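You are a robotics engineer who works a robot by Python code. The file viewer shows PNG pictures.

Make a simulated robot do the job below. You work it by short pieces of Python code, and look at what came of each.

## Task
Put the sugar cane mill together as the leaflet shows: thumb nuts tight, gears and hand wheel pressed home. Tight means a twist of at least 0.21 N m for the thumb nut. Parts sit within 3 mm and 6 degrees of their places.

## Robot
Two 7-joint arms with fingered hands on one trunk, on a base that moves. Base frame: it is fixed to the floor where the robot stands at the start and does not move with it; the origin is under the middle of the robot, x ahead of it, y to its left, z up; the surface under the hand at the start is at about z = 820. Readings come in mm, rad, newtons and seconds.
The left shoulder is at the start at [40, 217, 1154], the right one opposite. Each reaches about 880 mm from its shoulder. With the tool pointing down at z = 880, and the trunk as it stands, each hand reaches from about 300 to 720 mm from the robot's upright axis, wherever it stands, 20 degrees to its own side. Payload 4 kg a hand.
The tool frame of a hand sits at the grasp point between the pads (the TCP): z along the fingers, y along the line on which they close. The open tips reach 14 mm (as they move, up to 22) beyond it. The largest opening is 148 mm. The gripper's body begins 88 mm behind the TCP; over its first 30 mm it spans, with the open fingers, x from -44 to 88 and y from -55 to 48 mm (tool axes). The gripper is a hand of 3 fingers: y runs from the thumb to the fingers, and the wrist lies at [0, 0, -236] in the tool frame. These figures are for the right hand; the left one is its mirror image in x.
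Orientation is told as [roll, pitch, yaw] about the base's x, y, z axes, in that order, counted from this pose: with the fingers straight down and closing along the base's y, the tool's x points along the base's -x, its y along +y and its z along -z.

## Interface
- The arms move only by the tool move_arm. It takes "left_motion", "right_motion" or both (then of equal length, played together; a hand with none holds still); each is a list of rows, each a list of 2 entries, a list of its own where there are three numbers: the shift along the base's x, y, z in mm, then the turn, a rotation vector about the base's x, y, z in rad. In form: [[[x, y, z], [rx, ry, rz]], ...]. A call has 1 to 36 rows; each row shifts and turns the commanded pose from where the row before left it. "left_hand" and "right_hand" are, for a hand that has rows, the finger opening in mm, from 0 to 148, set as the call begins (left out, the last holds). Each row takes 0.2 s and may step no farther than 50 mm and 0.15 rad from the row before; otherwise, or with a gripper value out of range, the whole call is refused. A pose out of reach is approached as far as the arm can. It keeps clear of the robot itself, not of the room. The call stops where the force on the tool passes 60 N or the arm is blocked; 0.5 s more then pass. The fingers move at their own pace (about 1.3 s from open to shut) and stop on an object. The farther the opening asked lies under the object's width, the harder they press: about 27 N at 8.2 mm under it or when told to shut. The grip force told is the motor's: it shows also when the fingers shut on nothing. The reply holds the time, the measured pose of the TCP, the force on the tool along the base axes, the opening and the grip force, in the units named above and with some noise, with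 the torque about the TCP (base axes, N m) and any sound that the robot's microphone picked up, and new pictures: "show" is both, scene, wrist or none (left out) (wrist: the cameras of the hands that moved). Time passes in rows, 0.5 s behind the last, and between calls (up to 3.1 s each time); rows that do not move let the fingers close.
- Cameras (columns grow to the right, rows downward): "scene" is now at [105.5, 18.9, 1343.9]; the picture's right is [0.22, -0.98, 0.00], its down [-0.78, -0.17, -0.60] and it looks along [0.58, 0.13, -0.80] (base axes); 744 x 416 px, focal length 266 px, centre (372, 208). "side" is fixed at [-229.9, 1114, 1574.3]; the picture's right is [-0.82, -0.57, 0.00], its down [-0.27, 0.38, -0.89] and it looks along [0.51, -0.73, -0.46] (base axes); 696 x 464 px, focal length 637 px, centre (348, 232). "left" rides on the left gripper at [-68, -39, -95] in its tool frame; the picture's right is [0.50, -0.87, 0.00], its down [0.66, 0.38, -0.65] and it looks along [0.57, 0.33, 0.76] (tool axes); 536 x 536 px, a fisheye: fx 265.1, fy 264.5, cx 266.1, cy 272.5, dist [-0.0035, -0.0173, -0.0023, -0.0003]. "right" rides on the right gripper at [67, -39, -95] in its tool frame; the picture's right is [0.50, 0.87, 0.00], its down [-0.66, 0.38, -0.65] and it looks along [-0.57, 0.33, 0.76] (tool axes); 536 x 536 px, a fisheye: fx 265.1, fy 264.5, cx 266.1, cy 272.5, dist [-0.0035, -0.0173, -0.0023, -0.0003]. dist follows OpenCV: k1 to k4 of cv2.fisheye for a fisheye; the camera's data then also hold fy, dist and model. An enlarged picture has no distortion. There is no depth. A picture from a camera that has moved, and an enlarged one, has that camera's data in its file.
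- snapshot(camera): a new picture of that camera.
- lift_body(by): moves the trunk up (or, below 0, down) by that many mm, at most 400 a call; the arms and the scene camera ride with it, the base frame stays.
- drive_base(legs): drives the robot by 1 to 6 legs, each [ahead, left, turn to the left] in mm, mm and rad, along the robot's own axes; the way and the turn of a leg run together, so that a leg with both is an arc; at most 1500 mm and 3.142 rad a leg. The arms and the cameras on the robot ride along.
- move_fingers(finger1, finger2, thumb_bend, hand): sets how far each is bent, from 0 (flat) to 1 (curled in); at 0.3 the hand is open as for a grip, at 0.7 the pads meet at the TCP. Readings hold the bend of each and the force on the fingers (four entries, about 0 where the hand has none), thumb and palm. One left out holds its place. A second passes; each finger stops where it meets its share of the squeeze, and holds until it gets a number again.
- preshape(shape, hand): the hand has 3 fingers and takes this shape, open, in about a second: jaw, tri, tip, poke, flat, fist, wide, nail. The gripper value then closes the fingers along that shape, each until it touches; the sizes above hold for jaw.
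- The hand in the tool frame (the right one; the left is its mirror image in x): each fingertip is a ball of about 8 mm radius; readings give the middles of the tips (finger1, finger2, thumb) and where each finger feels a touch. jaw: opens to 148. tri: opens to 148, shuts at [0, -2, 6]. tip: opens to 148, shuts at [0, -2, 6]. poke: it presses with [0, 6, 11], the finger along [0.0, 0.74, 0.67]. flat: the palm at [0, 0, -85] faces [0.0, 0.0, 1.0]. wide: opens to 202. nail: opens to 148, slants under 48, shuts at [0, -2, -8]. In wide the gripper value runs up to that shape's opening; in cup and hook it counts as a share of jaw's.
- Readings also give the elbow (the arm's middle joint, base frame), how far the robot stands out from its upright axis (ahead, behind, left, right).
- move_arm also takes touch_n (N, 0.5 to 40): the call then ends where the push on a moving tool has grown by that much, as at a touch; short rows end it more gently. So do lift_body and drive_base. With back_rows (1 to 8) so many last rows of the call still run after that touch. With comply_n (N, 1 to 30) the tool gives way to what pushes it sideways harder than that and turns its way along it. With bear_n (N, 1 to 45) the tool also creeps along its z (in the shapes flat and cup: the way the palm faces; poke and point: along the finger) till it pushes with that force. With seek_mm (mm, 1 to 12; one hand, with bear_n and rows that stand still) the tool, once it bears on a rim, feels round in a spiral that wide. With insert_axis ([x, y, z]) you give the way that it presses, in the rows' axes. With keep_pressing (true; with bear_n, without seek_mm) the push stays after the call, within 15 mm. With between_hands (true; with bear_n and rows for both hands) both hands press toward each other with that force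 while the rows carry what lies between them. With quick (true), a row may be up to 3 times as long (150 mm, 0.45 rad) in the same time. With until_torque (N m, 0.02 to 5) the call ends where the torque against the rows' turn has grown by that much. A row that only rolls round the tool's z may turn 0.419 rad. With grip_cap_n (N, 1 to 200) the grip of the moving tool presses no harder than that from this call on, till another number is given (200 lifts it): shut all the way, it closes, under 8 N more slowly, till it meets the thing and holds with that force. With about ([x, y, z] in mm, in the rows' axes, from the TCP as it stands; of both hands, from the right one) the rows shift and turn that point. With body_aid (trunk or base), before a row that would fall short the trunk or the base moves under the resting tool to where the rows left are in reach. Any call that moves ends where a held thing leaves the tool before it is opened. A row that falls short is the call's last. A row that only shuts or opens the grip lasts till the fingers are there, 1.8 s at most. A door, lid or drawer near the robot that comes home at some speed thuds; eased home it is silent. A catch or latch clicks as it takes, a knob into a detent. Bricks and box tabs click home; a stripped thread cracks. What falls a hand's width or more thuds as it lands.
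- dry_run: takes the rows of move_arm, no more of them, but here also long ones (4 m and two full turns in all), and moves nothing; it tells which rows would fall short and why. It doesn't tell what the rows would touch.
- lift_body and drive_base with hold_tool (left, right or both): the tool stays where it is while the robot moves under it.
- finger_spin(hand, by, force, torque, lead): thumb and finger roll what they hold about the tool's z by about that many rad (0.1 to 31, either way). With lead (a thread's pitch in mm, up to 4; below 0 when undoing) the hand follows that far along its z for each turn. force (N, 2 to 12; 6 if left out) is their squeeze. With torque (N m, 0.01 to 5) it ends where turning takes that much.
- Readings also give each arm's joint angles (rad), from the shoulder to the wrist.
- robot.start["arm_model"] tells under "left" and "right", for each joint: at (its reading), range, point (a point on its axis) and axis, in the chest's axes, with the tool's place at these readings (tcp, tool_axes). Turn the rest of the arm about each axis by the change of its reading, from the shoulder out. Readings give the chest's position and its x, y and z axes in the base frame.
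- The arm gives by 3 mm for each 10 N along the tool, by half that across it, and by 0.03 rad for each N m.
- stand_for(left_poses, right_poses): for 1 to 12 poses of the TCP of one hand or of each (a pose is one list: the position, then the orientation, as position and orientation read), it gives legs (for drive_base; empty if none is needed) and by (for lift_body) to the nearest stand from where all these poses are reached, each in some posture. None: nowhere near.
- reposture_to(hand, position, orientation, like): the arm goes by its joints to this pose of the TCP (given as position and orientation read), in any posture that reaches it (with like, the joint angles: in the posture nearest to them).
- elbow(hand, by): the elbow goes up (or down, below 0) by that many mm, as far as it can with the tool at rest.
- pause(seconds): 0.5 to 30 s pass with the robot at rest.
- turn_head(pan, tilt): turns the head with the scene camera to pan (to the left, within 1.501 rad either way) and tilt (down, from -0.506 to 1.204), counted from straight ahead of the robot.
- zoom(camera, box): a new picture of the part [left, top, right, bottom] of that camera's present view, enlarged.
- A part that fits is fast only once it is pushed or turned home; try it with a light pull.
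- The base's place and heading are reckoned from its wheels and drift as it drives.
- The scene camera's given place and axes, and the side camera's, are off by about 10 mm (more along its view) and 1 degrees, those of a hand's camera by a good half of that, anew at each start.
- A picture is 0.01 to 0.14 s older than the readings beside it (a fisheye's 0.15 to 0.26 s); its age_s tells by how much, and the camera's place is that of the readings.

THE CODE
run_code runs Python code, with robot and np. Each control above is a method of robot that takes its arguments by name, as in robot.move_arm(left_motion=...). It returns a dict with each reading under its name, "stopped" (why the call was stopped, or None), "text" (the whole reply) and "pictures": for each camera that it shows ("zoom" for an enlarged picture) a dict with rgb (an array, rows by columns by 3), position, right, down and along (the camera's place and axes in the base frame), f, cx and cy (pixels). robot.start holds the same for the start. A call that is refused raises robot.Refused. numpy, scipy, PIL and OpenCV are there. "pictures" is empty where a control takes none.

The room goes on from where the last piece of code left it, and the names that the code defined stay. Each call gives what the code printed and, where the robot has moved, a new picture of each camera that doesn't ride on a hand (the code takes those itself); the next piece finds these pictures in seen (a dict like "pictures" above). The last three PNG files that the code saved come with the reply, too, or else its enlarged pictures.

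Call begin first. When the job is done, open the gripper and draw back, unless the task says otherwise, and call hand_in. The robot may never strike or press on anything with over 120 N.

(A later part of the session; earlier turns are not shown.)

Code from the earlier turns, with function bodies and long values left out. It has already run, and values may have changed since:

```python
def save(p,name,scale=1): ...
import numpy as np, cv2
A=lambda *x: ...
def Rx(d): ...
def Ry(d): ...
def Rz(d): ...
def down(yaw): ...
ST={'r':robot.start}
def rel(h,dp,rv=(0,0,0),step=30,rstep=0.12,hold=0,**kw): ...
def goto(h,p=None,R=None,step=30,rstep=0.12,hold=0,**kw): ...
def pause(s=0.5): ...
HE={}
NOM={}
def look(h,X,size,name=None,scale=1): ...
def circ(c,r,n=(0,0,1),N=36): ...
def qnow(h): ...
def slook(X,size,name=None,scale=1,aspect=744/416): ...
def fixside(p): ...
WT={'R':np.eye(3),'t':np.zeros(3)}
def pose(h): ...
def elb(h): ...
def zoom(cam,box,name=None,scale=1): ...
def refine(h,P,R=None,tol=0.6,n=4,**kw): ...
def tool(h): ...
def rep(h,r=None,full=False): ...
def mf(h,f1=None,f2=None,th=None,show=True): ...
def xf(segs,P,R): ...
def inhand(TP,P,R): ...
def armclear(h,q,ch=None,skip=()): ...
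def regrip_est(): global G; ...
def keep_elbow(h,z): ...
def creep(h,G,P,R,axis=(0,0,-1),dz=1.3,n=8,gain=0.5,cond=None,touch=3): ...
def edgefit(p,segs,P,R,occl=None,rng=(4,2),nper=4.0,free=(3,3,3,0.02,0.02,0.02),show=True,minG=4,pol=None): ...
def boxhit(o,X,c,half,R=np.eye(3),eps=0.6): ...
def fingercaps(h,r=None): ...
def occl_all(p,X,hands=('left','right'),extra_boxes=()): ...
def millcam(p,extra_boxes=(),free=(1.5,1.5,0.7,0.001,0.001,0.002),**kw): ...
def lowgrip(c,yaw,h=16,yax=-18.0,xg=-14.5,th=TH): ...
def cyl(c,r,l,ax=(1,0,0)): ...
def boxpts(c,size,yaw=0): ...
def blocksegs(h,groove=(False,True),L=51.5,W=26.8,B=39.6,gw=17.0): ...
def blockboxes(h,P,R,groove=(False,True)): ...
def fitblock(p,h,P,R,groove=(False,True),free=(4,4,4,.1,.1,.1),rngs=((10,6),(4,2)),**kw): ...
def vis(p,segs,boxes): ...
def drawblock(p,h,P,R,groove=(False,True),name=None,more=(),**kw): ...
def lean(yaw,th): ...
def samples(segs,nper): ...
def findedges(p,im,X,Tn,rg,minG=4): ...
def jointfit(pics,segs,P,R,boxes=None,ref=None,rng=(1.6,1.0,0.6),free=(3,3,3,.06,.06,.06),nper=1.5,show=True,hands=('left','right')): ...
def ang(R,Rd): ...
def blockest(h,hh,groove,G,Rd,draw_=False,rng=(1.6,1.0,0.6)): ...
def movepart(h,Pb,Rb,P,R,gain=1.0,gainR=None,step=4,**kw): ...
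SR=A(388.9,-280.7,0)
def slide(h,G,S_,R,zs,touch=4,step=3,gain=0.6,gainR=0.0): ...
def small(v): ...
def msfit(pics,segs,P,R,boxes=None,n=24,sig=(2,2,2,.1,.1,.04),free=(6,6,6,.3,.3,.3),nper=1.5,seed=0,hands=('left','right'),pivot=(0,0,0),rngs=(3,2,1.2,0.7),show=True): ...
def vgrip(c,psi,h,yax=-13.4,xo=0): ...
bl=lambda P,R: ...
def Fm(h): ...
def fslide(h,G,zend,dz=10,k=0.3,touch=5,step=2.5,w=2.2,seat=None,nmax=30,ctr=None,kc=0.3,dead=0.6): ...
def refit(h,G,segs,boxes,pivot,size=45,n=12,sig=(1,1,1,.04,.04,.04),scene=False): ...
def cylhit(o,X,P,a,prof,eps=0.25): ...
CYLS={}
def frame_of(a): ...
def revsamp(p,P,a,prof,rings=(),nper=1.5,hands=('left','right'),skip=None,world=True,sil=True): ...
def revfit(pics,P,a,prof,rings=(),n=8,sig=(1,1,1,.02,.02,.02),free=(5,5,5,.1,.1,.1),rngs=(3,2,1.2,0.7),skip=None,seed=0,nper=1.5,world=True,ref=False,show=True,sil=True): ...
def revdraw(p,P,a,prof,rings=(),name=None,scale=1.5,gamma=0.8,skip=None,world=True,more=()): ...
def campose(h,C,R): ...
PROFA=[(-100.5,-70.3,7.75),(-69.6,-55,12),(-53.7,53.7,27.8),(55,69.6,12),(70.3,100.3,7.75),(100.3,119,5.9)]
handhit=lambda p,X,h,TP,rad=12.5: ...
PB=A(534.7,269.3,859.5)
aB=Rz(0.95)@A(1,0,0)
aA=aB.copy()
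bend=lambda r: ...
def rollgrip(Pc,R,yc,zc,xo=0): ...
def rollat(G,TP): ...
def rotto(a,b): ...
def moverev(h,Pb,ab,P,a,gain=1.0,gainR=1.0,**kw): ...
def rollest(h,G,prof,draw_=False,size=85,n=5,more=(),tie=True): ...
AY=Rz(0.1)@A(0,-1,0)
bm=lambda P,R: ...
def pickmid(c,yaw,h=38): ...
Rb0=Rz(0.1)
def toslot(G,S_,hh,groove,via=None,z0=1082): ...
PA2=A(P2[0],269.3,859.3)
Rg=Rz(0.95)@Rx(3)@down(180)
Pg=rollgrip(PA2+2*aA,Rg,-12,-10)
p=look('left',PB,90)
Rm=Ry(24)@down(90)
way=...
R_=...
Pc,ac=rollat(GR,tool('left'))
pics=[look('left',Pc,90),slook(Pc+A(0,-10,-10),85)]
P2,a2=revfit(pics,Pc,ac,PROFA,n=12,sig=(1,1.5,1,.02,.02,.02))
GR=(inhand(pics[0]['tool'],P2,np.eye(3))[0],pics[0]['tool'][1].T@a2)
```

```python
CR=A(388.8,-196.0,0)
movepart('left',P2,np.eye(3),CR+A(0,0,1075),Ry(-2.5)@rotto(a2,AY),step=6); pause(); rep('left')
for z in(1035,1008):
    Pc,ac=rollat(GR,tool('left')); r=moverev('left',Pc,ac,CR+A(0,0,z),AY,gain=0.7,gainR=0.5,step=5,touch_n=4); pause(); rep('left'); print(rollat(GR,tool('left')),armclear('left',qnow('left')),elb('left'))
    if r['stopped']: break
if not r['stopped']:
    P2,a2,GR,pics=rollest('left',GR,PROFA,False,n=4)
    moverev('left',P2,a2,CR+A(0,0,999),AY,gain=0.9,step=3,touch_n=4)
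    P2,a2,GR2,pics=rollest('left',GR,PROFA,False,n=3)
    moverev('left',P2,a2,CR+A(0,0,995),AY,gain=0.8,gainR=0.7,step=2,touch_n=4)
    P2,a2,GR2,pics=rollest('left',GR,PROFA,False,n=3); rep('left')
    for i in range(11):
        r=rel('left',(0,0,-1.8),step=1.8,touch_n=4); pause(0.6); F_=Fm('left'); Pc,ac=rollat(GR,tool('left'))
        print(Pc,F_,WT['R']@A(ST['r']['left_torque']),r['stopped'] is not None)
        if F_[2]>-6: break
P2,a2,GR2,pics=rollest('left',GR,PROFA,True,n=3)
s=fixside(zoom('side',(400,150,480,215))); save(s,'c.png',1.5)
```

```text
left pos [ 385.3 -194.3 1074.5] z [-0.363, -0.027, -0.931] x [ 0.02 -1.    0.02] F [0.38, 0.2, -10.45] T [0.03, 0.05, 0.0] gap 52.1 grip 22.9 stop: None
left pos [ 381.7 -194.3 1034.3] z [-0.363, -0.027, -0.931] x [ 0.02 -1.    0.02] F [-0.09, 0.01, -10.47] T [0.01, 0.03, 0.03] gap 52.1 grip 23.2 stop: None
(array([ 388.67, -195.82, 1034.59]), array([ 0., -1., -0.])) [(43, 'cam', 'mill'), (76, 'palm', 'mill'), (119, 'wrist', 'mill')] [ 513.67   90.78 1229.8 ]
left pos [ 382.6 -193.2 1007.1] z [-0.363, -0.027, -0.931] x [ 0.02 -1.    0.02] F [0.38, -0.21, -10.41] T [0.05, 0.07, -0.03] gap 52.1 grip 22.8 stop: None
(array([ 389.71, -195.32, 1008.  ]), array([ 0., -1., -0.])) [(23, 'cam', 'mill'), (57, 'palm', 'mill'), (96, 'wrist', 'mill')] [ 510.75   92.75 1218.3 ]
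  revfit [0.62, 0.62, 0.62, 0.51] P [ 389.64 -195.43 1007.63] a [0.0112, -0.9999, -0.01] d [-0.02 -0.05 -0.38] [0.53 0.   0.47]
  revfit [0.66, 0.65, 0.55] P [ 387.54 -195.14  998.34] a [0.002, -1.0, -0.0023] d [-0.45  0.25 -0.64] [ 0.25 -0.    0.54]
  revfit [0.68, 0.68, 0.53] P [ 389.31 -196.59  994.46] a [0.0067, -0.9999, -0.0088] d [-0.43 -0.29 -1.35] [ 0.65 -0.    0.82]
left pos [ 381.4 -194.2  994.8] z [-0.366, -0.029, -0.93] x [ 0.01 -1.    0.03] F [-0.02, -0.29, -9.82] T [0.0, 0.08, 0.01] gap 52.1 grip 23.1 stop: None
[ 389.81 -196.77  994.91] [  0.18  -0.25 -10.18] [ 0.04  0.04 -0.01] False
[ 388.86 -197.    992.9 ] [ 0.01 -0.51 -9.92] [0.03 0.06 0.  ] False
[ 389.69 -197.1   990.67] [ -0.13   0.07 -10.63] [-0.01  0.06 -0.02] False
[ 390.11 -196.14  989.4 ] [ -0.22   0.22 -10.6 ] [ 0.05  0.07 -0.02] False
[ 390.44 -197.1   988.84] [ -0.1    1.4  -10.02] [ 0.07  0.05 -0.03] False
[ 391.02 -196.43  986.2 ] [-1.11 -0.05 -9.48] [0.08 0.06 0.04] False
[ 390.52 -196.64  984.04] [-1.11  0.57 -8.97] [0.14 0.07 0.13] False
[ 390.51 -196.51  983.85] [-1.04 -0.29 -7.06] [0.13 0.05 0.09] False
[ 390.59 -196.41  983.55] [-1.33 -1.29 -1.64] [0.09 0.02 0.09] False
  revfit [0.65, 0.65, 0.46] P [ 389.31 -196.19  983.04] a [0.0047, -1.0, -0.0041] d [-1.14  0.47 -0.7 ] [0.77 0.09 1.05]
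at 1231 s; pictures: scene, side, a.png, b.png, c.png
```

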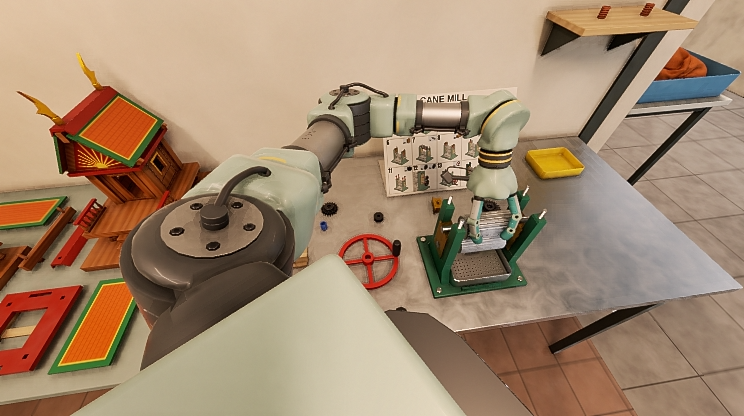

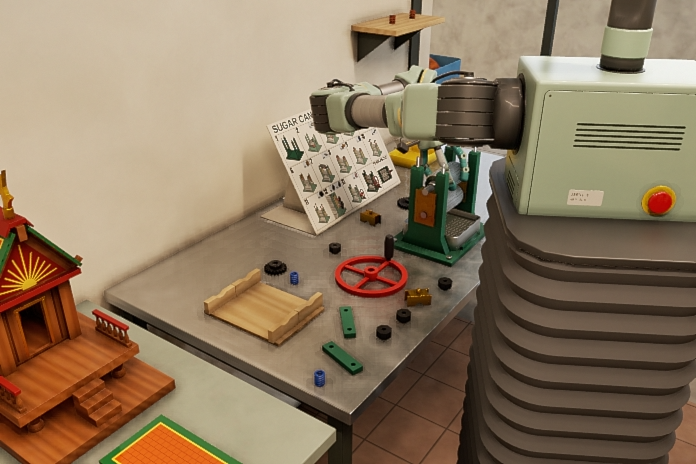

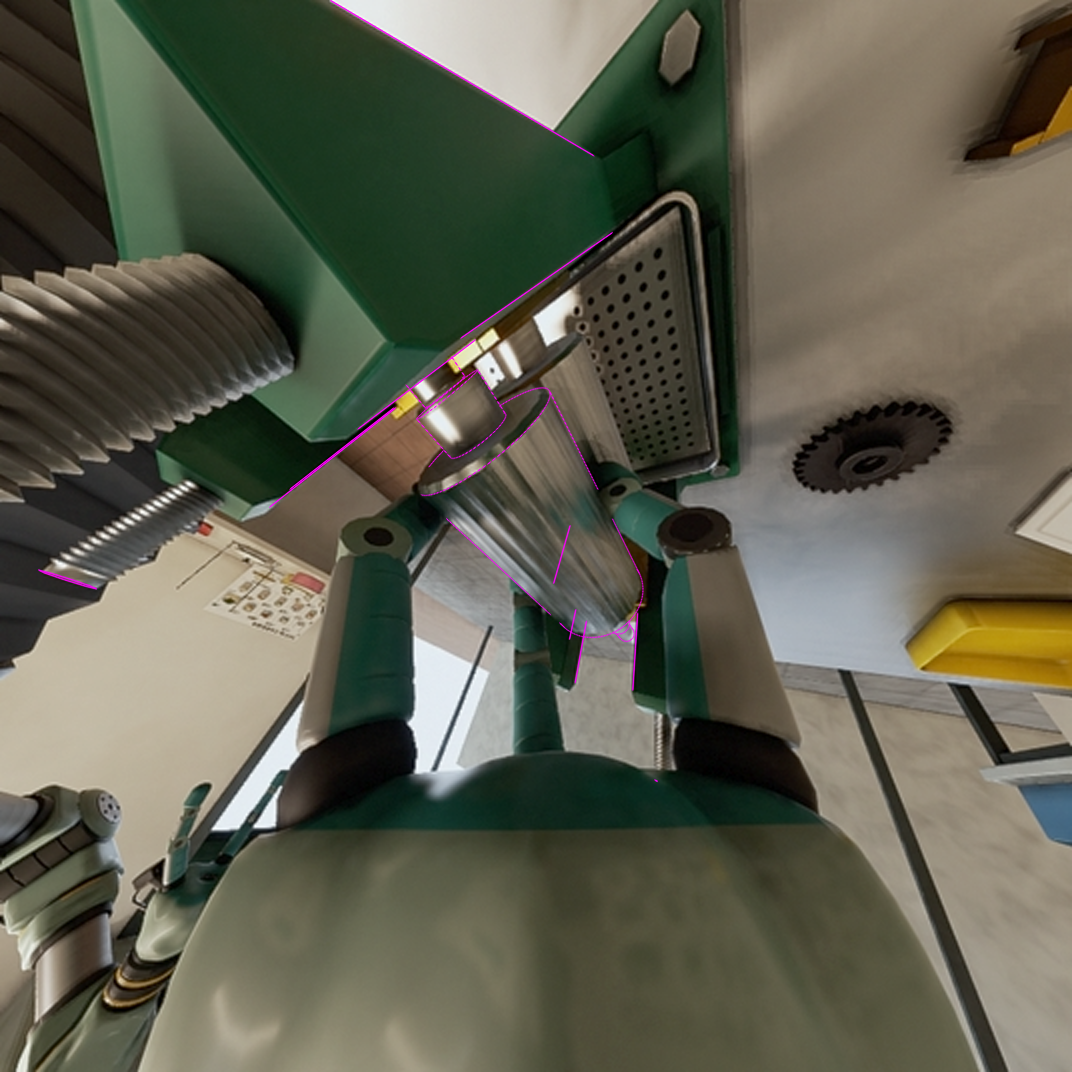

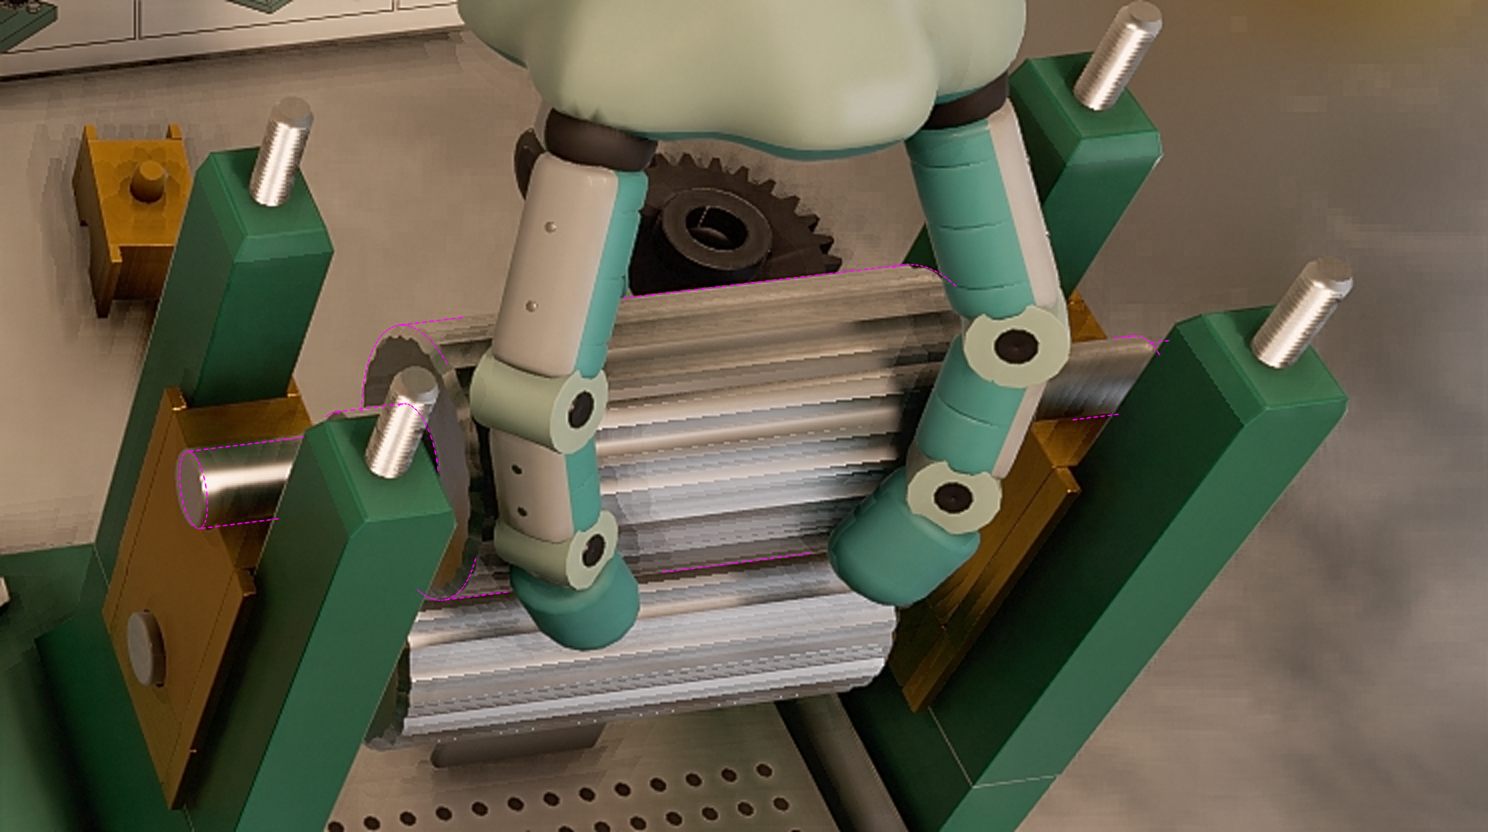

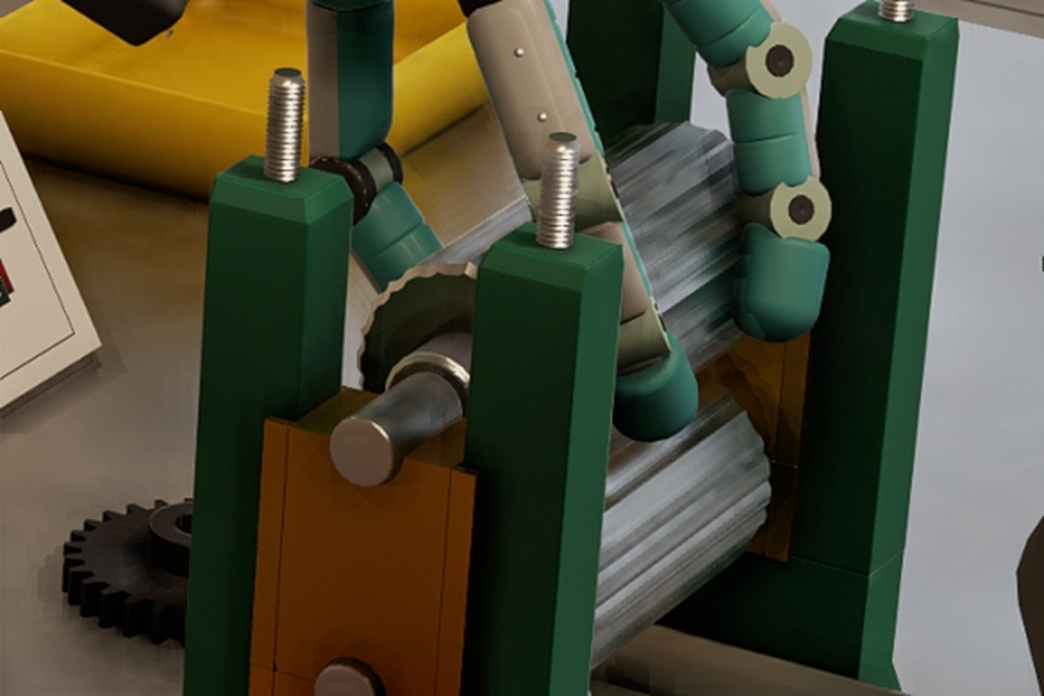

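```python
mf('left',bend(55),bend(55),bend(53)); pause(); rep('left')
Rn=pose('left')[1]
r=rel('left',-Rn[:,2]*45,step=5,touch_n=3); pause(); rep('left')
r=rel('left',(0,0,40),step=10,touch_n=4); r=rel('left',(0,0,60),step=20); pause(); rep('left')
RU=A(389,-196.2,983.1)
pics=[look('left',RU,100),slook(RU+A(0,-10,0),85)]
P2,a2=revfit(pics,RU,AY,PROFA,n=4,sig=(.8,.8,.8,.01,.01,.01),rngs=(2,1.2,0.7))
revdraw(pics[1],P2,a2,PROFA,name='c.png',scale=1.6)
CYLS['A']=(P2,a2,PROFA)
TOP=(True,False); bt=lambda P,R:blockboxes(24.5,P,R,TOP)
T2=A(584.2,-169.5,820.6); yT2=-8
Pg,Rg=vgrip(T2,yT2,18,yax=-13.0)
goto('left',A(500,-160,1110),down(40)); goto('left',Pg+A(0,0,200),Rg); goto('left',Pg+A(0,0,55),Rg); mf('left',0.61,0.61,0.49); pause(); print(elb('left'),armclear('left',qnow('left')))
pics=[look('left',T2+A(0,0,14),45),slook(T2+A(0,0,14),45)]
Pb,Rb=msfit(pics[:1],blocksegs(24.5,TOP),T2,Rz(yT2),boxes=bt,n=8,sig=(1,1,0.1,.001,.001,.02),free=(4,4,0.5,.003,.003,.1))
print(Pb,ang(Rb,np.eye(3)),list(HE),list(NOM))
pin=lambda P,R:xf([circ((0,0,24.5),4.5),circ((0,0,33.5),3.5)],P,R)
drawblock(pics[0],24.5,Pb,Rb,TOP,'a.png',gamma=0.7,scale=1.5,more=pin(Pb,Rb)); drawblock(pics[1],24.5,Pb,Rb,TOP,'b.png',scale=1.3,more=pin(Pb,Rb));
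```

```text
fingers [[-48.3, 27.5, 5.1], [48.1, 28.0, 5.2], [0.1, -55.2, 6.7]] [0.45, 0.44, 0.44] [1.6, 1.2, 0.0, 0.1, 0.0, 0.1] [[-49.7, 23.4, -2.1], [48.5, 21.5, 1.1], None] grip 1.4
left pos [ 382.3 -193.8  978.4] z [-0.365, -0.029, -0.93] x [-0.   -1.    0.03] F [-2.51, 0.2, 0.56] T [0.05, -0.03, 0.01] gap 81.6 grip 1.5 stop: None
   >> stopped in row 8 (left hand): the held thing left the tool; the commanded pose is now the measured one
left pos [ 391.2 -194.1 1004.5] z [-0.365, -0.031, -0.93] x [ 0.   -1.    0.03] F [-0.09, -0.38, 0.02] T [-0.03, 0.0, -0.01] gap 82.3 grip 0.1 stop: None
left pos [ 392.9 -193.1 1105.8] z [-0.365, -0.029, -0.93] x [ 0.   -1.    0.03] F [0.12, 0.01, 0.5] T [-0.01, 0.01, -0.02] gap 81.0 grip 0.0 stop: None
  revfit [0.67, 0.66, 0.66, 0.63] P [ 388.45 -195.75  983.99] a [-0.0015, -1.0, -0.0003] d [-0.55  0.45  0.89] [ 0.02  0.   -0.19]
   !! off [-2.76  1.11 -0.4 ] [ 0.2  -0.2   0.01]
  fingers [[-22.0, 12.1, 5.9], [22.9, 13.3, 5.9], [0.0, -47.1, 6.0]] [0.61, 0.61, 0.49] [0.0, 0.0, 0.0, 0.1, 0.0, 0.1] None grip 0.1
[ 518.16  103.02 1224.4 ] [(74, 'cam', 'leaf'), (102, 'palm', 'mill'), (111, 'wrist', 'mill')]
  msfit [np.float64(0.75), np.float64(0.75), np.float64(0.75), np.float64(0.75), np.float64(0.75)] d [ 0.57  0.03 -0.42] [-0.55 -0.44 -0.03]
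[ 584.77 -169.47  820.18] [-0.52 -0.48 -8.03] ['left', 'right'] ['right', 'left']
at 1247 s; pictures: scene, side, c.png, a.png, b.png
```

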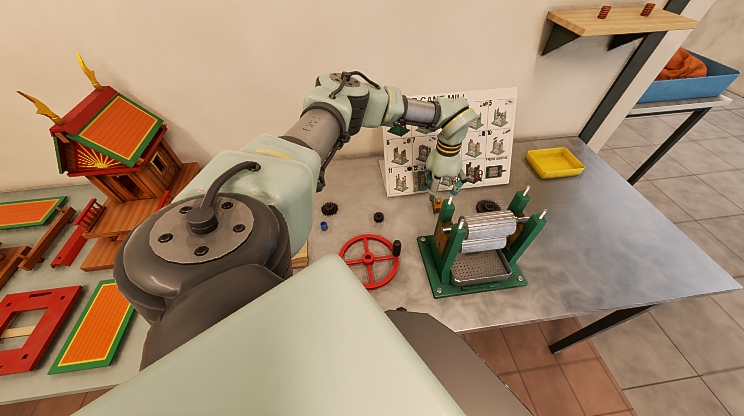

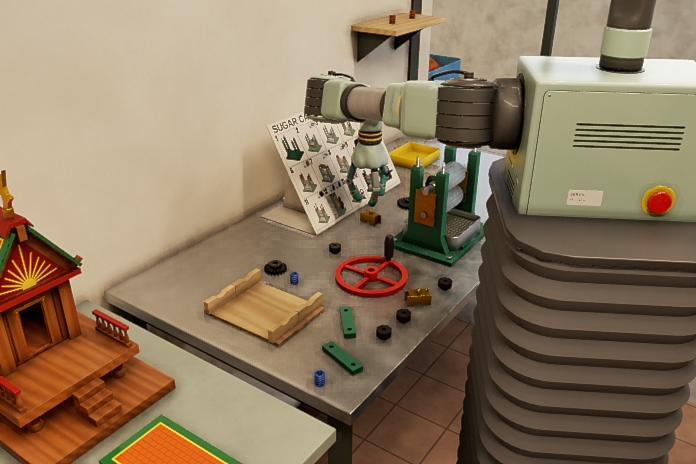

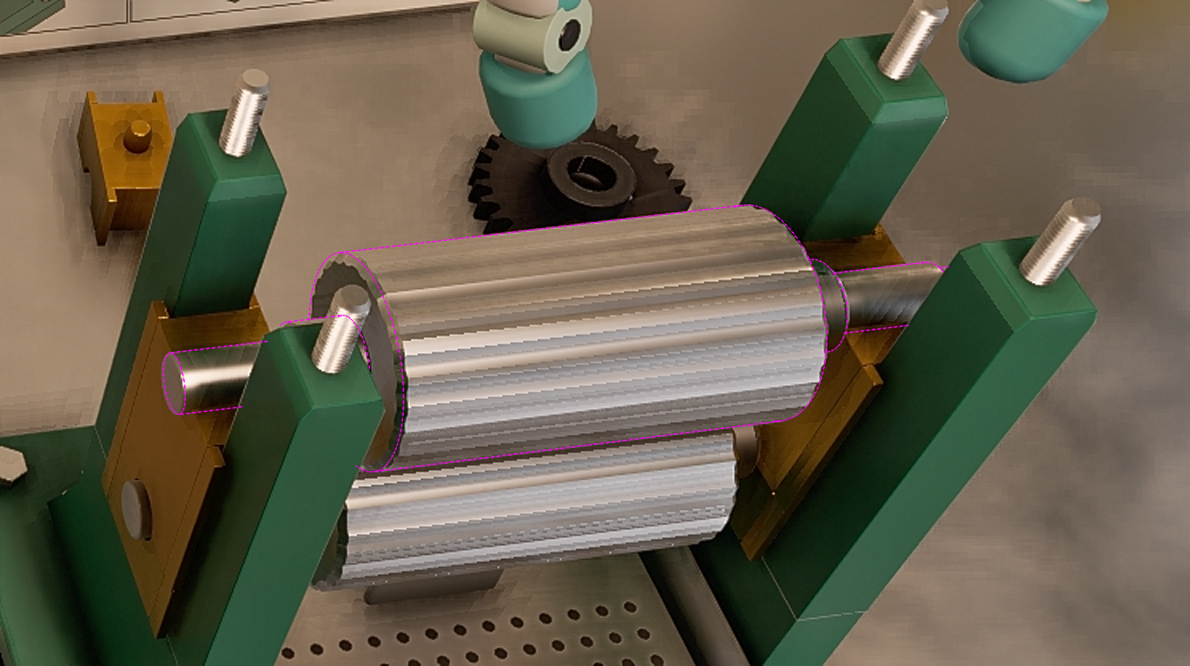

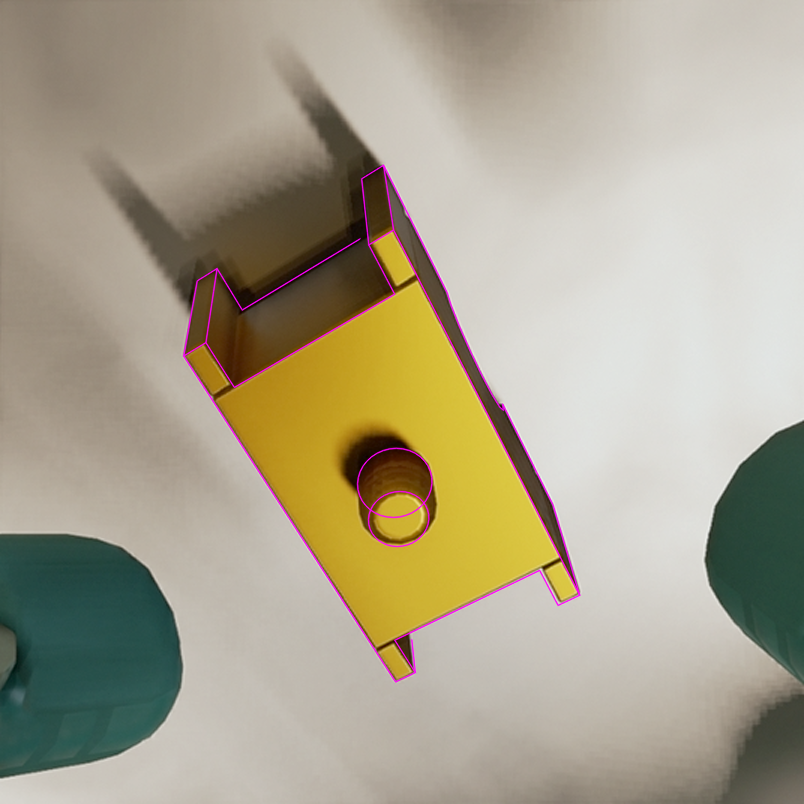

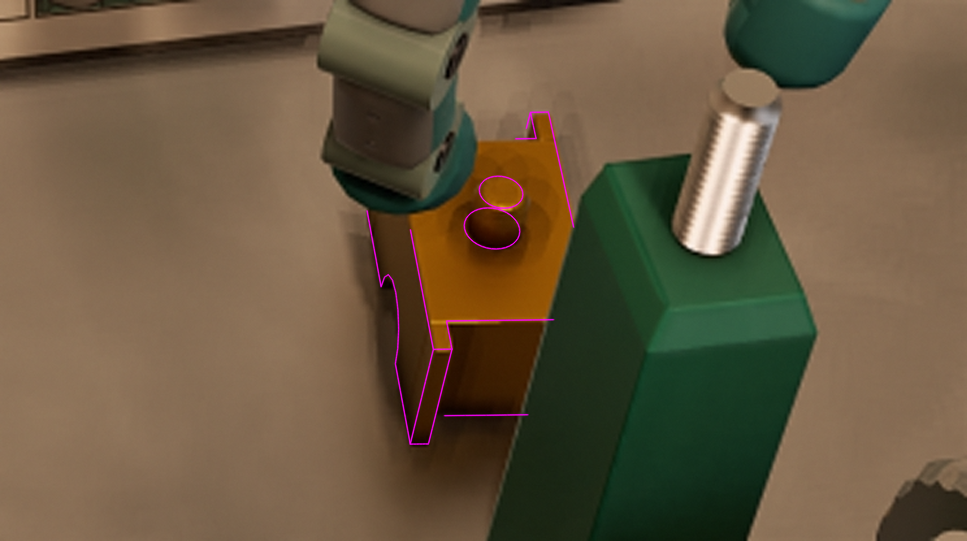

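```python
def picktop(c,yaw,h=17.5,psi=None,th=0.585):
    psi=yaw if psi is None else psi
    Pg,Rg=vgrip(c,psi,h,yax=-12.6)
    goto('left',Pg+A(0,0,28),Rg,step=15); refine('left',Pg+A(0,0,26),Rg,n=2)
    r=goto('left',Pg,Rg,step=5,touch_n=2.5); refine('left',Pg,Rg); print(inhand(tool('left'),c,Rz(yaw))[0])
    if r['stopped']: return
    mf('left',0.645,0.645,0.535)
    mf('left',th=th); pause(); rep('left',full=True)
    if ST['r']['left_grip_force']<6: mf('left',th=th+0.015); pause(); rep('left',full=True)
    r=rel('left',(0,0,8),step=3); pause(1); rep('left',full=True)
    G=inhand(tool('left'),c+A(0,0,7),Rz(psi))
    Pb,Rb,G,pics=refit('left',G,blocksegs(24.5,TOP),bt,(0,0,h),size=45,n=20,sig=(1.5,1.5,1.5,.06,.06,.03))
    print(Pb,ang(Rb,Rz(psi)),G[0])
    drawblock(pics[0],24.5,Pb,Rb,TOP,'a.png',gamma=0.7,scale=1.5,more=pin(Pb,Rb))
    return G
T2=A(584.8,-169.5,820.4)
G=picktop(T2,-8.0)
```

```text
refine 1 [-1.12  0.71 -0.97] [-0.06 -0.03 -0.02]
   refine 3 [ 0.33 -0.81 -1.45] [ 0.1  -0.35 -0.02]
[ -0.4  -13.3   24.98]
  fingers [[-15.9, 10.5, 6.0], [16.3, 10.4, 6.2], [-0.4, -39.5, 5.7]] [0.64, 0.64, 0.53] [0.0, 0.0, 0.1, 0.1, 0.0, 0.0] None grip 0.1
  fingers [[-16.7, 8.2, 5.7], [16.9, 8.8, 4.1], [-0.3, -30.1, 5.8]] [0.64, 0.64, 0.57] [2.2, 2.2, 0.0, 0.0, 3.9, 0.0] [[-16.6, 3.4, 6.1], [17.0, 2.2, 5.0], [0.9, -25.3, 5.4]] grip 4.2
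left pos [ 586.3 -156.8  844. ] z [0.001, -0.002, -1.0] x [-0.99  0.14 -0.  ] F [-0.37, 0.54, -0.21] T [-0.02, 0.02, 0.0] gap 27.9 grip 4.9 stop: None
   tips [[-16.8, 8.3, 6.3], [16.4, 8.5, 4.8], [-0.3, -30.1, 5.8]] ff [2.3, 2.3, 4.0, 0.1] bend [0.64, 0.64, 0.58] touch [[-17.1, 2.5, 5.8], [16.7, 2.2, 5.5], [0.1, -24.6, 5.7]] 
   q [1.257, 0.782, -1.691, 1.1, -2.011, 1.37, -0.705] elb [ 511.   91. 1193.]
  fingers [[-17.1, 12.2, 4.9], [16.3, 11.7, 5.7], [-0.4, -25.8, 6.4]] [0.63, 0.64, 0.6] [4.9, 5.2, 0.0, 0.1, 9.8, 0.1] [[-16.8, 6.2, 5.1], [15.8, 5.5, 6.4], [-0.5, -20.5, 6.8]] grip 10.0
left pos [ 586.3 -157.3  843.2] z [0.001, -0.002, -1.0] x [-0.99  0.14 -0.  ] F [0.32, 0.14, -0.31] T [0.0, -0.02, 0.05] gap 26.8 grip 9.5 stop: None
   tips [[-17.1, 12.2, 4.9], [16.3, 11.7, 5.7], [-0.4, -25.8, 6.4]] ff [5.1, 5.1, 9.9, 0.1] bend [0.63, 0.64, 0.6] touch [[-17.5, 6.8, 4.9], [16.3, 6.0, 6.7], [0.3, -21.0, 5.9]] 
   q [1.255, 0.782, -1.691, 1.1, -2.012, 1.37, -0.705] elb [ 511.   91. 1193.]
left pos [ 587.3 -156.5  853.5] z [0.001, -0.002, -1.0] x [-0.99  0.14 -0.  ] F [-0.12, -0.08, -2.24] T [-0.01, 0.01, -0.01] gap 26.8 grip 9.6 stop: None
   tips [[-17.1, 12.2, 4.9], [16.3, 11.7, 5.7], [-0.4, -25.8, 6.4]] ff [4.8, 5.0, 9.8, 0.0] bend [0.63, 0.64, 0.6] touch [[-16.6, 6.0, 5.1], [16.3, 5.7, 6.2], [0.8, -21.4, 5.7]] 
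   q [1.274, 0.794, -1.695, 1.122, -2.016, 1.386, -0.703] elb [ 512.   97. 1196.]
  msfit [np.float64(0.51), np.float64(0.5), np.float64(0.5), np.float64(0.49), np.float64(0.48)] d [4.61 2.55 8.18] [ 6.41 -4.35 -2.68]
[ 590.78 -165.03  835.74] [ 6.41 -4.35 -2.68] [-5.41 -7.68 17.56]
at 1264 s; pictures: scene, side, a.png
```

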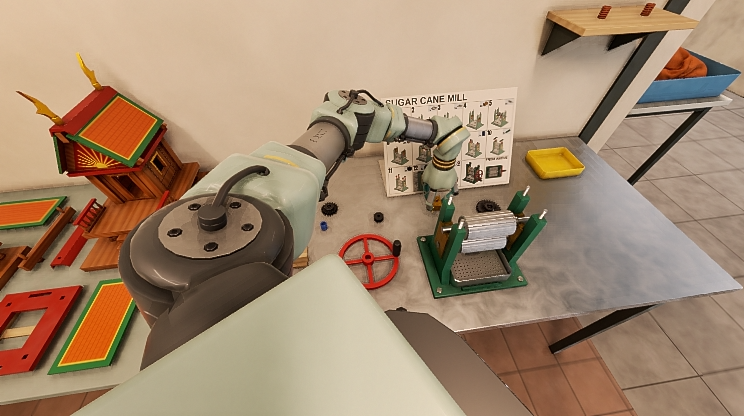

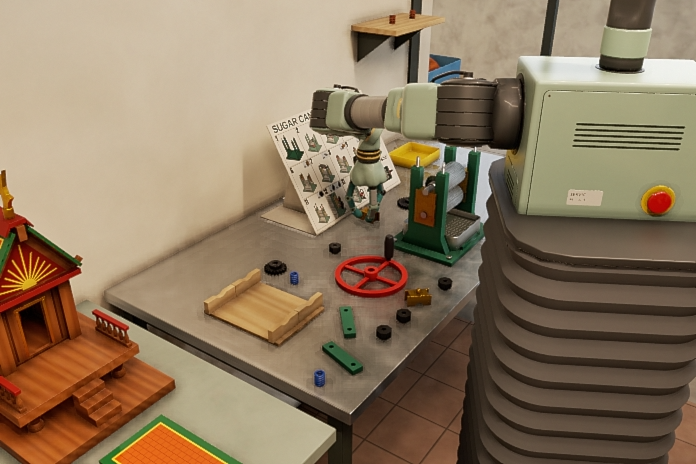

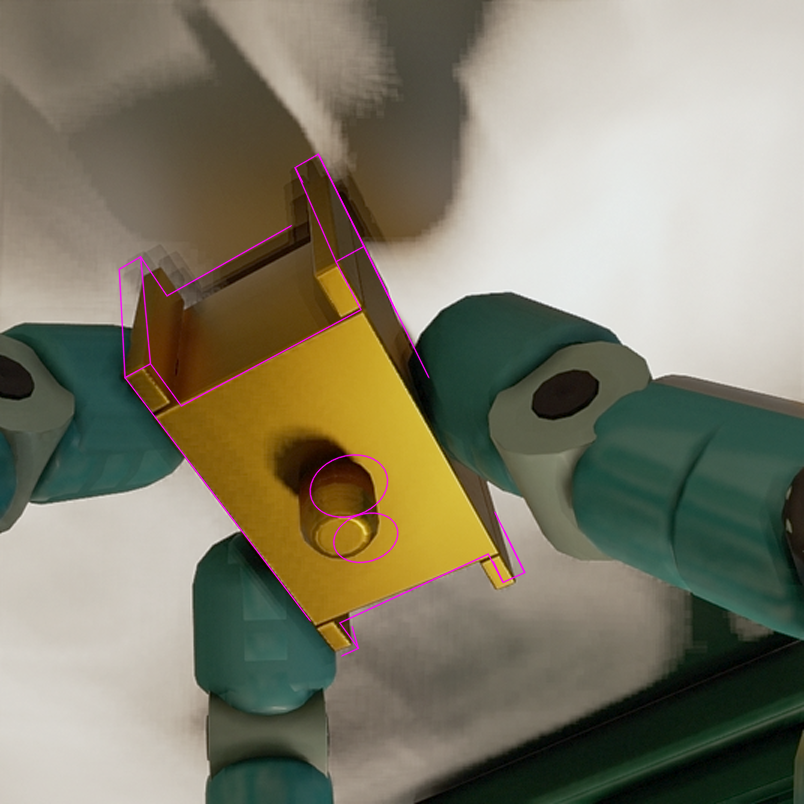

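```python
def gfromtips(h,zb):
    t=A(ST['r'][h+'_fingertips']); y=((t[0,1]+t[1,1])/2+t[2,1])/2
    return (A(0,y,zb),down(0).T)
G0=gfromtips('left',23.3); print(G0[0])
Pb,Rb,G,pics=refit('left',G0,blocksegs(24.5,TOP),bt,(0,0,17),size=45,n=24,sig=(1,1,1,.04,.04,.02))
print(Pb,ang(Rb,Rz(-8)),G[0])
drawblock(pics[0],24.5,Pb,Rb,TOP,'c.png',gamma=0.7,scale=1.3,more=pin(Pb,Rb))
if np.linalg.norm(G[0]-G0[0])<3:
    Pb,Rb,G=toslot(G,SR,24.5,TOP); print(G[0])
```

```text
[ 0.   -6.93 23.3 ]
  msfit [np.float64(0.72), np.float64(0.72), np.float64(0.72), np.float64(0.72), np.float64(0.72)] d [ 0.36 -0.65  0.34] [ 0.11  0.34 -0.82]
[ 585.81 -164.15  830.33] [ 0.01  0.25 -0.88] [-0.35 -7.5  22.96]
left pos [ 587.  -155.7 1108.6] z [0.001, -0.002, -1.0] x [-0.99  0.14 -0.  ] F [-0.1, 0.6, -2.2] T [0.06, 0.02, 0.04] gap 26.8 grip 9.7 stop: None
left pos [ 388.4 -274.4 1103.8] z [0.005, 0.002, -1.0] x [-1.   -0.02 -0.  ] F [-0.02, 0.14, -2.46] T [0.0, 0.0, -0.02] gap 26.8 grip 9.5 stop: None
[ 469.46   -5.23 1335.8 ] [(133, 'palm', 'mill'), (137, 'cam', 'mill'), (186, 'wrist', 'mill')]
  msfit [np.float64(0.55), np.float64(0.55), np.float64(0.55), np.float64(0.55), np.float64(0.55)] d [-0.41 -0.09 -0.23] [0.21 1.27 0.21]
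[ 388.44 -282.   1080.87] [0.42 1.29 0.29] [-0.35 -7.5  22.96] [ 0.39 -7.53 23.19]
  joint [ 387.8  -278.61 1061.02] d [0.93 1.57 0.26] [-0.11 -1.08 -0.22] cams {'left': [0.2, 1.5, 0.2], 'scene': [0.4, 0.1, -0.5]} n [(158, 'P'), (46, 'M'), (161, 'P'), (128, 'M'), (91, 'P'), (93, 'M')]
  block [ 387.8  -278.61 1061.02] tilt [-0.41 -1.07  0.01]
  joint [ 388.82 -280.96 1039.25] d [-0.23  1.48 -0.15] [0.15 0.1  0.12] cams {'left': [-0.2, 1.3, -0.2], 'scene': [0.3, 0.1, -0.6]} n [(163, 'P'), (60, 'M'), (163, 'P'), (132, 'M'), (95, 'P'), (100, 'M')]
  block [ 388.82 -280.96 1039.25] tilt [ 0.03 -0.41  0.03]
left pos [ 388.3 -275.  1062.5] z [0.018, -0.003, -1.0] x [-1.   -0.02 -0.02] F [-0.11, 0.28, -1.78] T [0.02, 0.0, -0.02] gap 26.8 grip 10.4 stop: None
[-0.31 -7.56 23.21]
at 1276 s; pictures: scene, side, c.png, a.png, b.png
```

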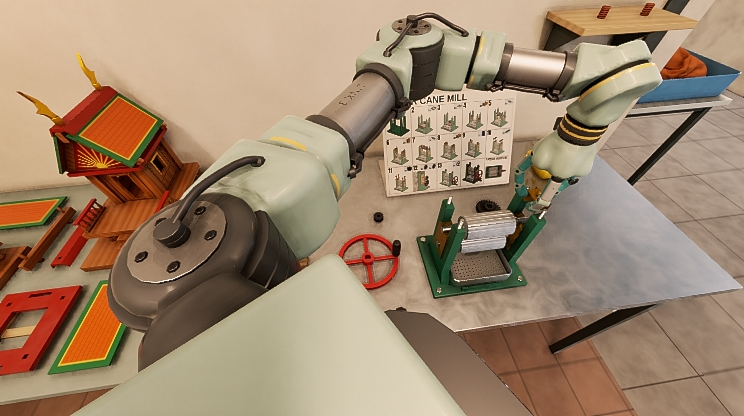

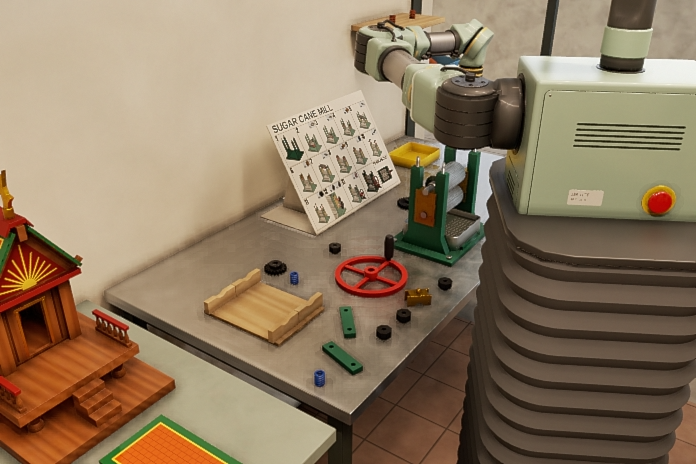

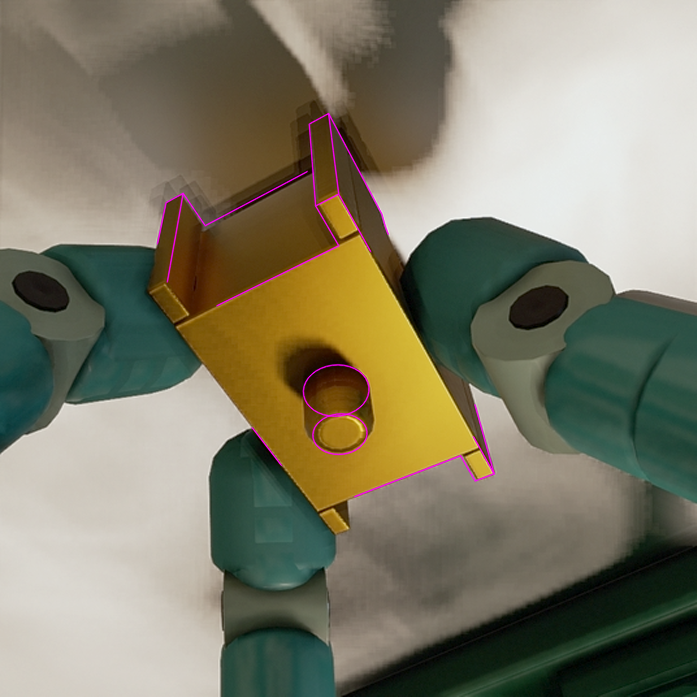

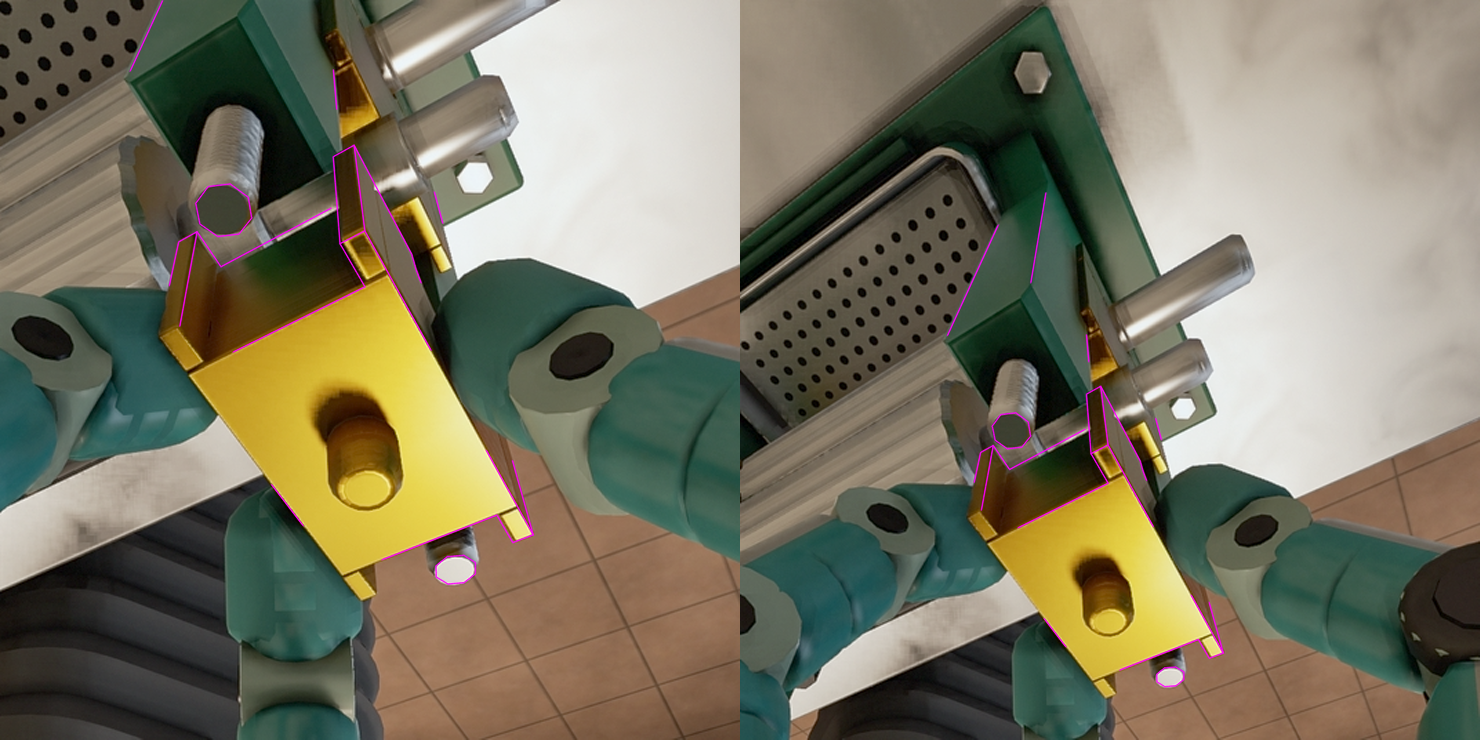

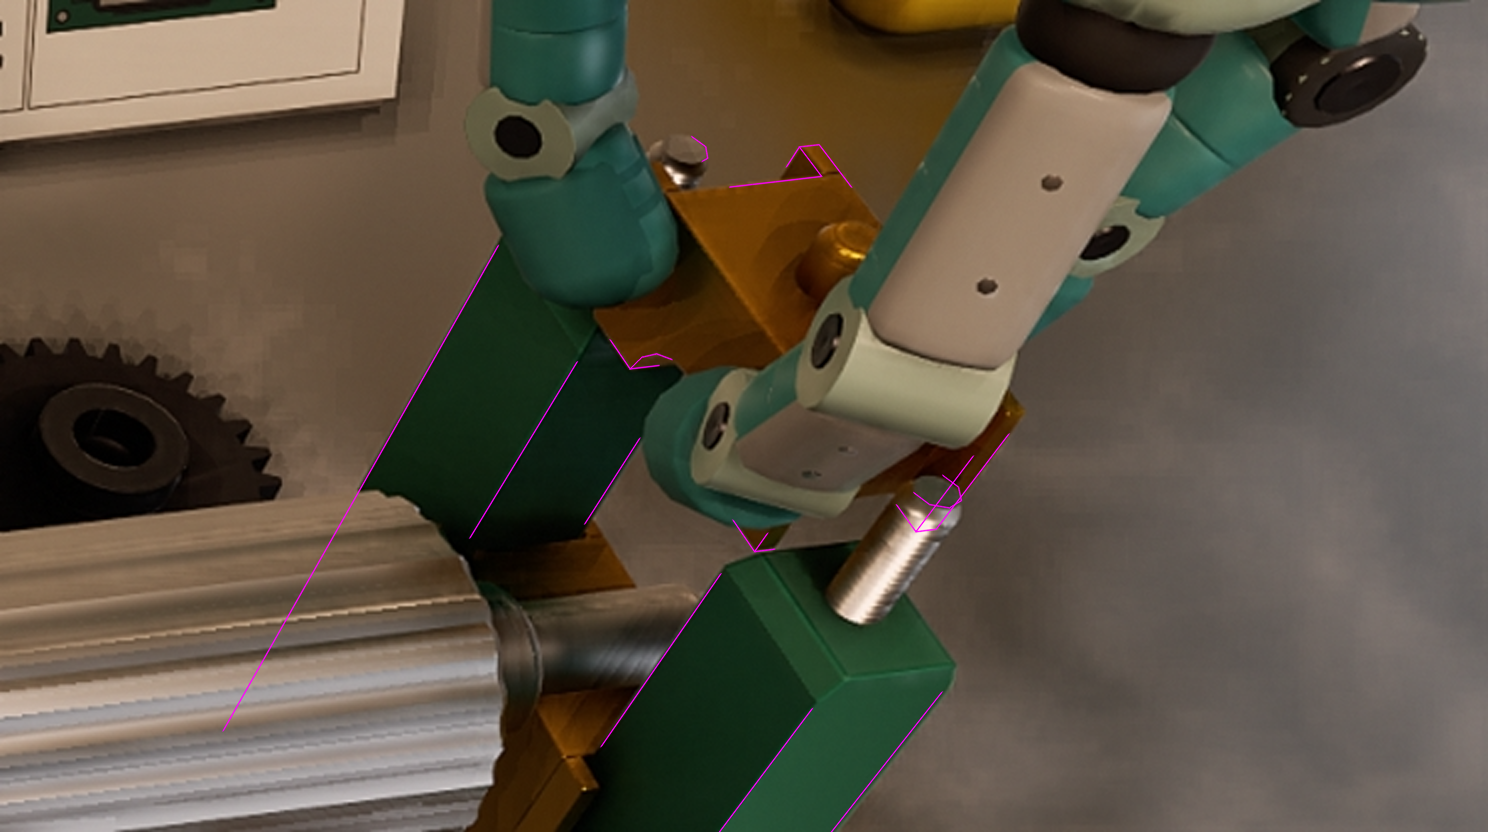

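```python
s_=fslide('left',G,1022,dz=4.5,step=2,touch=3); print(s_)
if s_=='end':
    s_=fslide('left',G,998,dz=8,step=2.5,touch=4,near=0,seat=1010); print(s_)
if s_=='end':
    s_=fslide('left',G,980,dz=2.2,step=2.2,touch=3,near=0,seat=1000); print(s_)
rep('left',full=True)
p=slook(SR+A(0,0,1000),45); drawblock(p,24.5,SR+A(0,0,983.7),Rb0,TOP,'b.png',gamma=0.7,scale=1.5)
p=look('left',SR+A(0,0,995),45); drawblock(p,24.5,SR+A(0,0,983.7),Rb0,TOP,'a.png',gamma=0.7,scale=1.5);
```

```text
fs [ 389.  -282.4 1034.3] F [ 0.2  0.2 -2.5] T [0.02, 0.0, 0.01] ff [4.9, 5.1, 10.0] elb 1309.0 (87, 'palm', 'mill') 
  fs [ 388.6 -282.  1030.9] F [ 0.3  1.2 -1.7] T [0.05, 0.0, -0.03] ff [5.1, 5.6, 9.5] elb 1305.0 (83, 'palm', 'mill') 
  fs [ 389.4 -281.6 1026.2] F [ 0.1 -0.  -2.6] T [0.01, -0.01, 0.03] ff [4.8, 5.2, 10.0] elb 1301.0 (80, 'palm', 'mill') 
  fs [ 388.4 -280.8 1021.9] F [ 0.1  0.  -2.2] T [-0.02, -0.01, 0.0] ff [4.8, 5.1, 10.0] elb 1298.0 (75, 'palm', 'mill') 
end
  fs [ 388.8 -280.3 1013.6] F [ 0.  -0.4 -2.1] T [0.02, 0.02, 0.03] ff [4.7, 5.0, 10.2] elb 1295.0 (67, 'palm', 'mill') 
  fs [ 388.9 -281.  1005.2] F [ 0.4 -0.3 -2.5] T [0.02, 0.03, -0.01] ff [4.7, 5.0, 10.1] elb 1292.0 (60, 'palm', 'mill') 
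  fs [ 388.7 -281.2  998.9] F [-0.  -0.  -2.4] T [-0.02, -0.01, 0.0] ff [4.8, 5.1, 9.9] elb 1284.0 (54, 'palm', 'mill') 
  fs [ 389.9 -281.2  997. ] F [ 0.2  0.3 -2. ] T [0.01, 0.0, 0.0] ff [4.9, 5.3, 9.9] elb 1284.0 (53, 'palm', 'mill') 
end
  fs [ 389.3 -281.5  996.1] F [-0.3  0.4 -2.2] T [0.03, 0.04, -0.01] ff [4.7, 5.1, 10.0] elb 1284.0 (51, 'palm', 'mill') 
  fs [ 389.4 -281.1  992.9] F [-0.   0.2 -2.2] T [-0.02, 0.03, -0.04] ff [4.8, 5.2, 9.8] elb 1280.0 (48, 'palm', 'mill') 
  fs [ 389.  -280.3  990.4] F [-0.  -0.1 -2.3] T [0.03, -0.01, -0.01] ff [4.8, 5.1, 10.0] elb 1279.0 (45, 'palm', 'mill') 
  fs [ 389.9 -279.8  989. ] F [ 0.2 -0.3 -2.3] T [0.03, 0.02, 0.0] ff [4.8, 5.1, 10.0] elb 1279.0 (44, 'palm', 'mill') 
  fs [ 389.1 -280.3  986.5] F [ 0.2 -0.1 -2.2] T [0.0, 0.02, 0.0] ff [4.9, 5.1, 9.9] elb 1276.0 (41, 'palm', 'mill') 
  fs [ 388.8 -280.8  984.2] F [-0.3  0.4 -1.2] T [0.02, 0.0, 0.0] ff [5.0, 5.2, 9.9] elb 1273.0 (39, 'palm', 'mill') 
   >> stopped in row 1 (left hand): the force on the tool changed by as much as was asked; the commanded pose now lies on the row's line, as far along as the tool got
  fs [ 389.4 -283.   984.4] F [ 0.8  2.  -0.5] T [0.0, -0.02, -0.01] ff [2.4, 3.2, 5.7] elb 1276.0 (38, 'palm', 'mill') STOP
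   >> stopped in row 2 (left hand): the force on the tool changed by as much as was asked; the commanded pose now lies on the row's line, as far along as the tool got
  fs [ 388.4 -279.7  983.7] F [-0.1  2.7  0.5] T [0.08, 0.06, 0.01] ff [4.8, 5.4, 7.2] elb 1279.0 (37, 'palm', 'mill') STOP
  fs [ 387.8 -279.3  984.2] F [0.4 4.1 2.5] T [0.06, 0.07, -0.04] ff [5.2, 6.2, 7.4] elb 1274.0 (37, 'palm', 'mill') 
seat
left pos [ 387.5 -271.5 1007.6] z [0.011, 0.003, -1.0] x [-1.   -0.02 -0.01] F [0.48, 4.14, 2.52] T [0.06, 0.07, -0.04] gap 26.6 grip 9.3 stop: None
   tips [[-16.6, 8.7, 6.8], [15.3, 9.1, 7.0], [0.0, -29.1, 6.0]] ff [5.2, 6.2, 7.4, 0.1] bend [0.64, 0.64, 0.58] touch [[-15.5, 2.8, 7.0], [16.2, 3.5, 6.5], [0.0, -24.5, 6.0]] 
   q [1.557, 0.522, -1.672, 1.471, -2.131, 1.765, -0.098] elb [ 473.   -4. 1274.]
at 1301 s; pictures: scene, side, b.png, a.png
```

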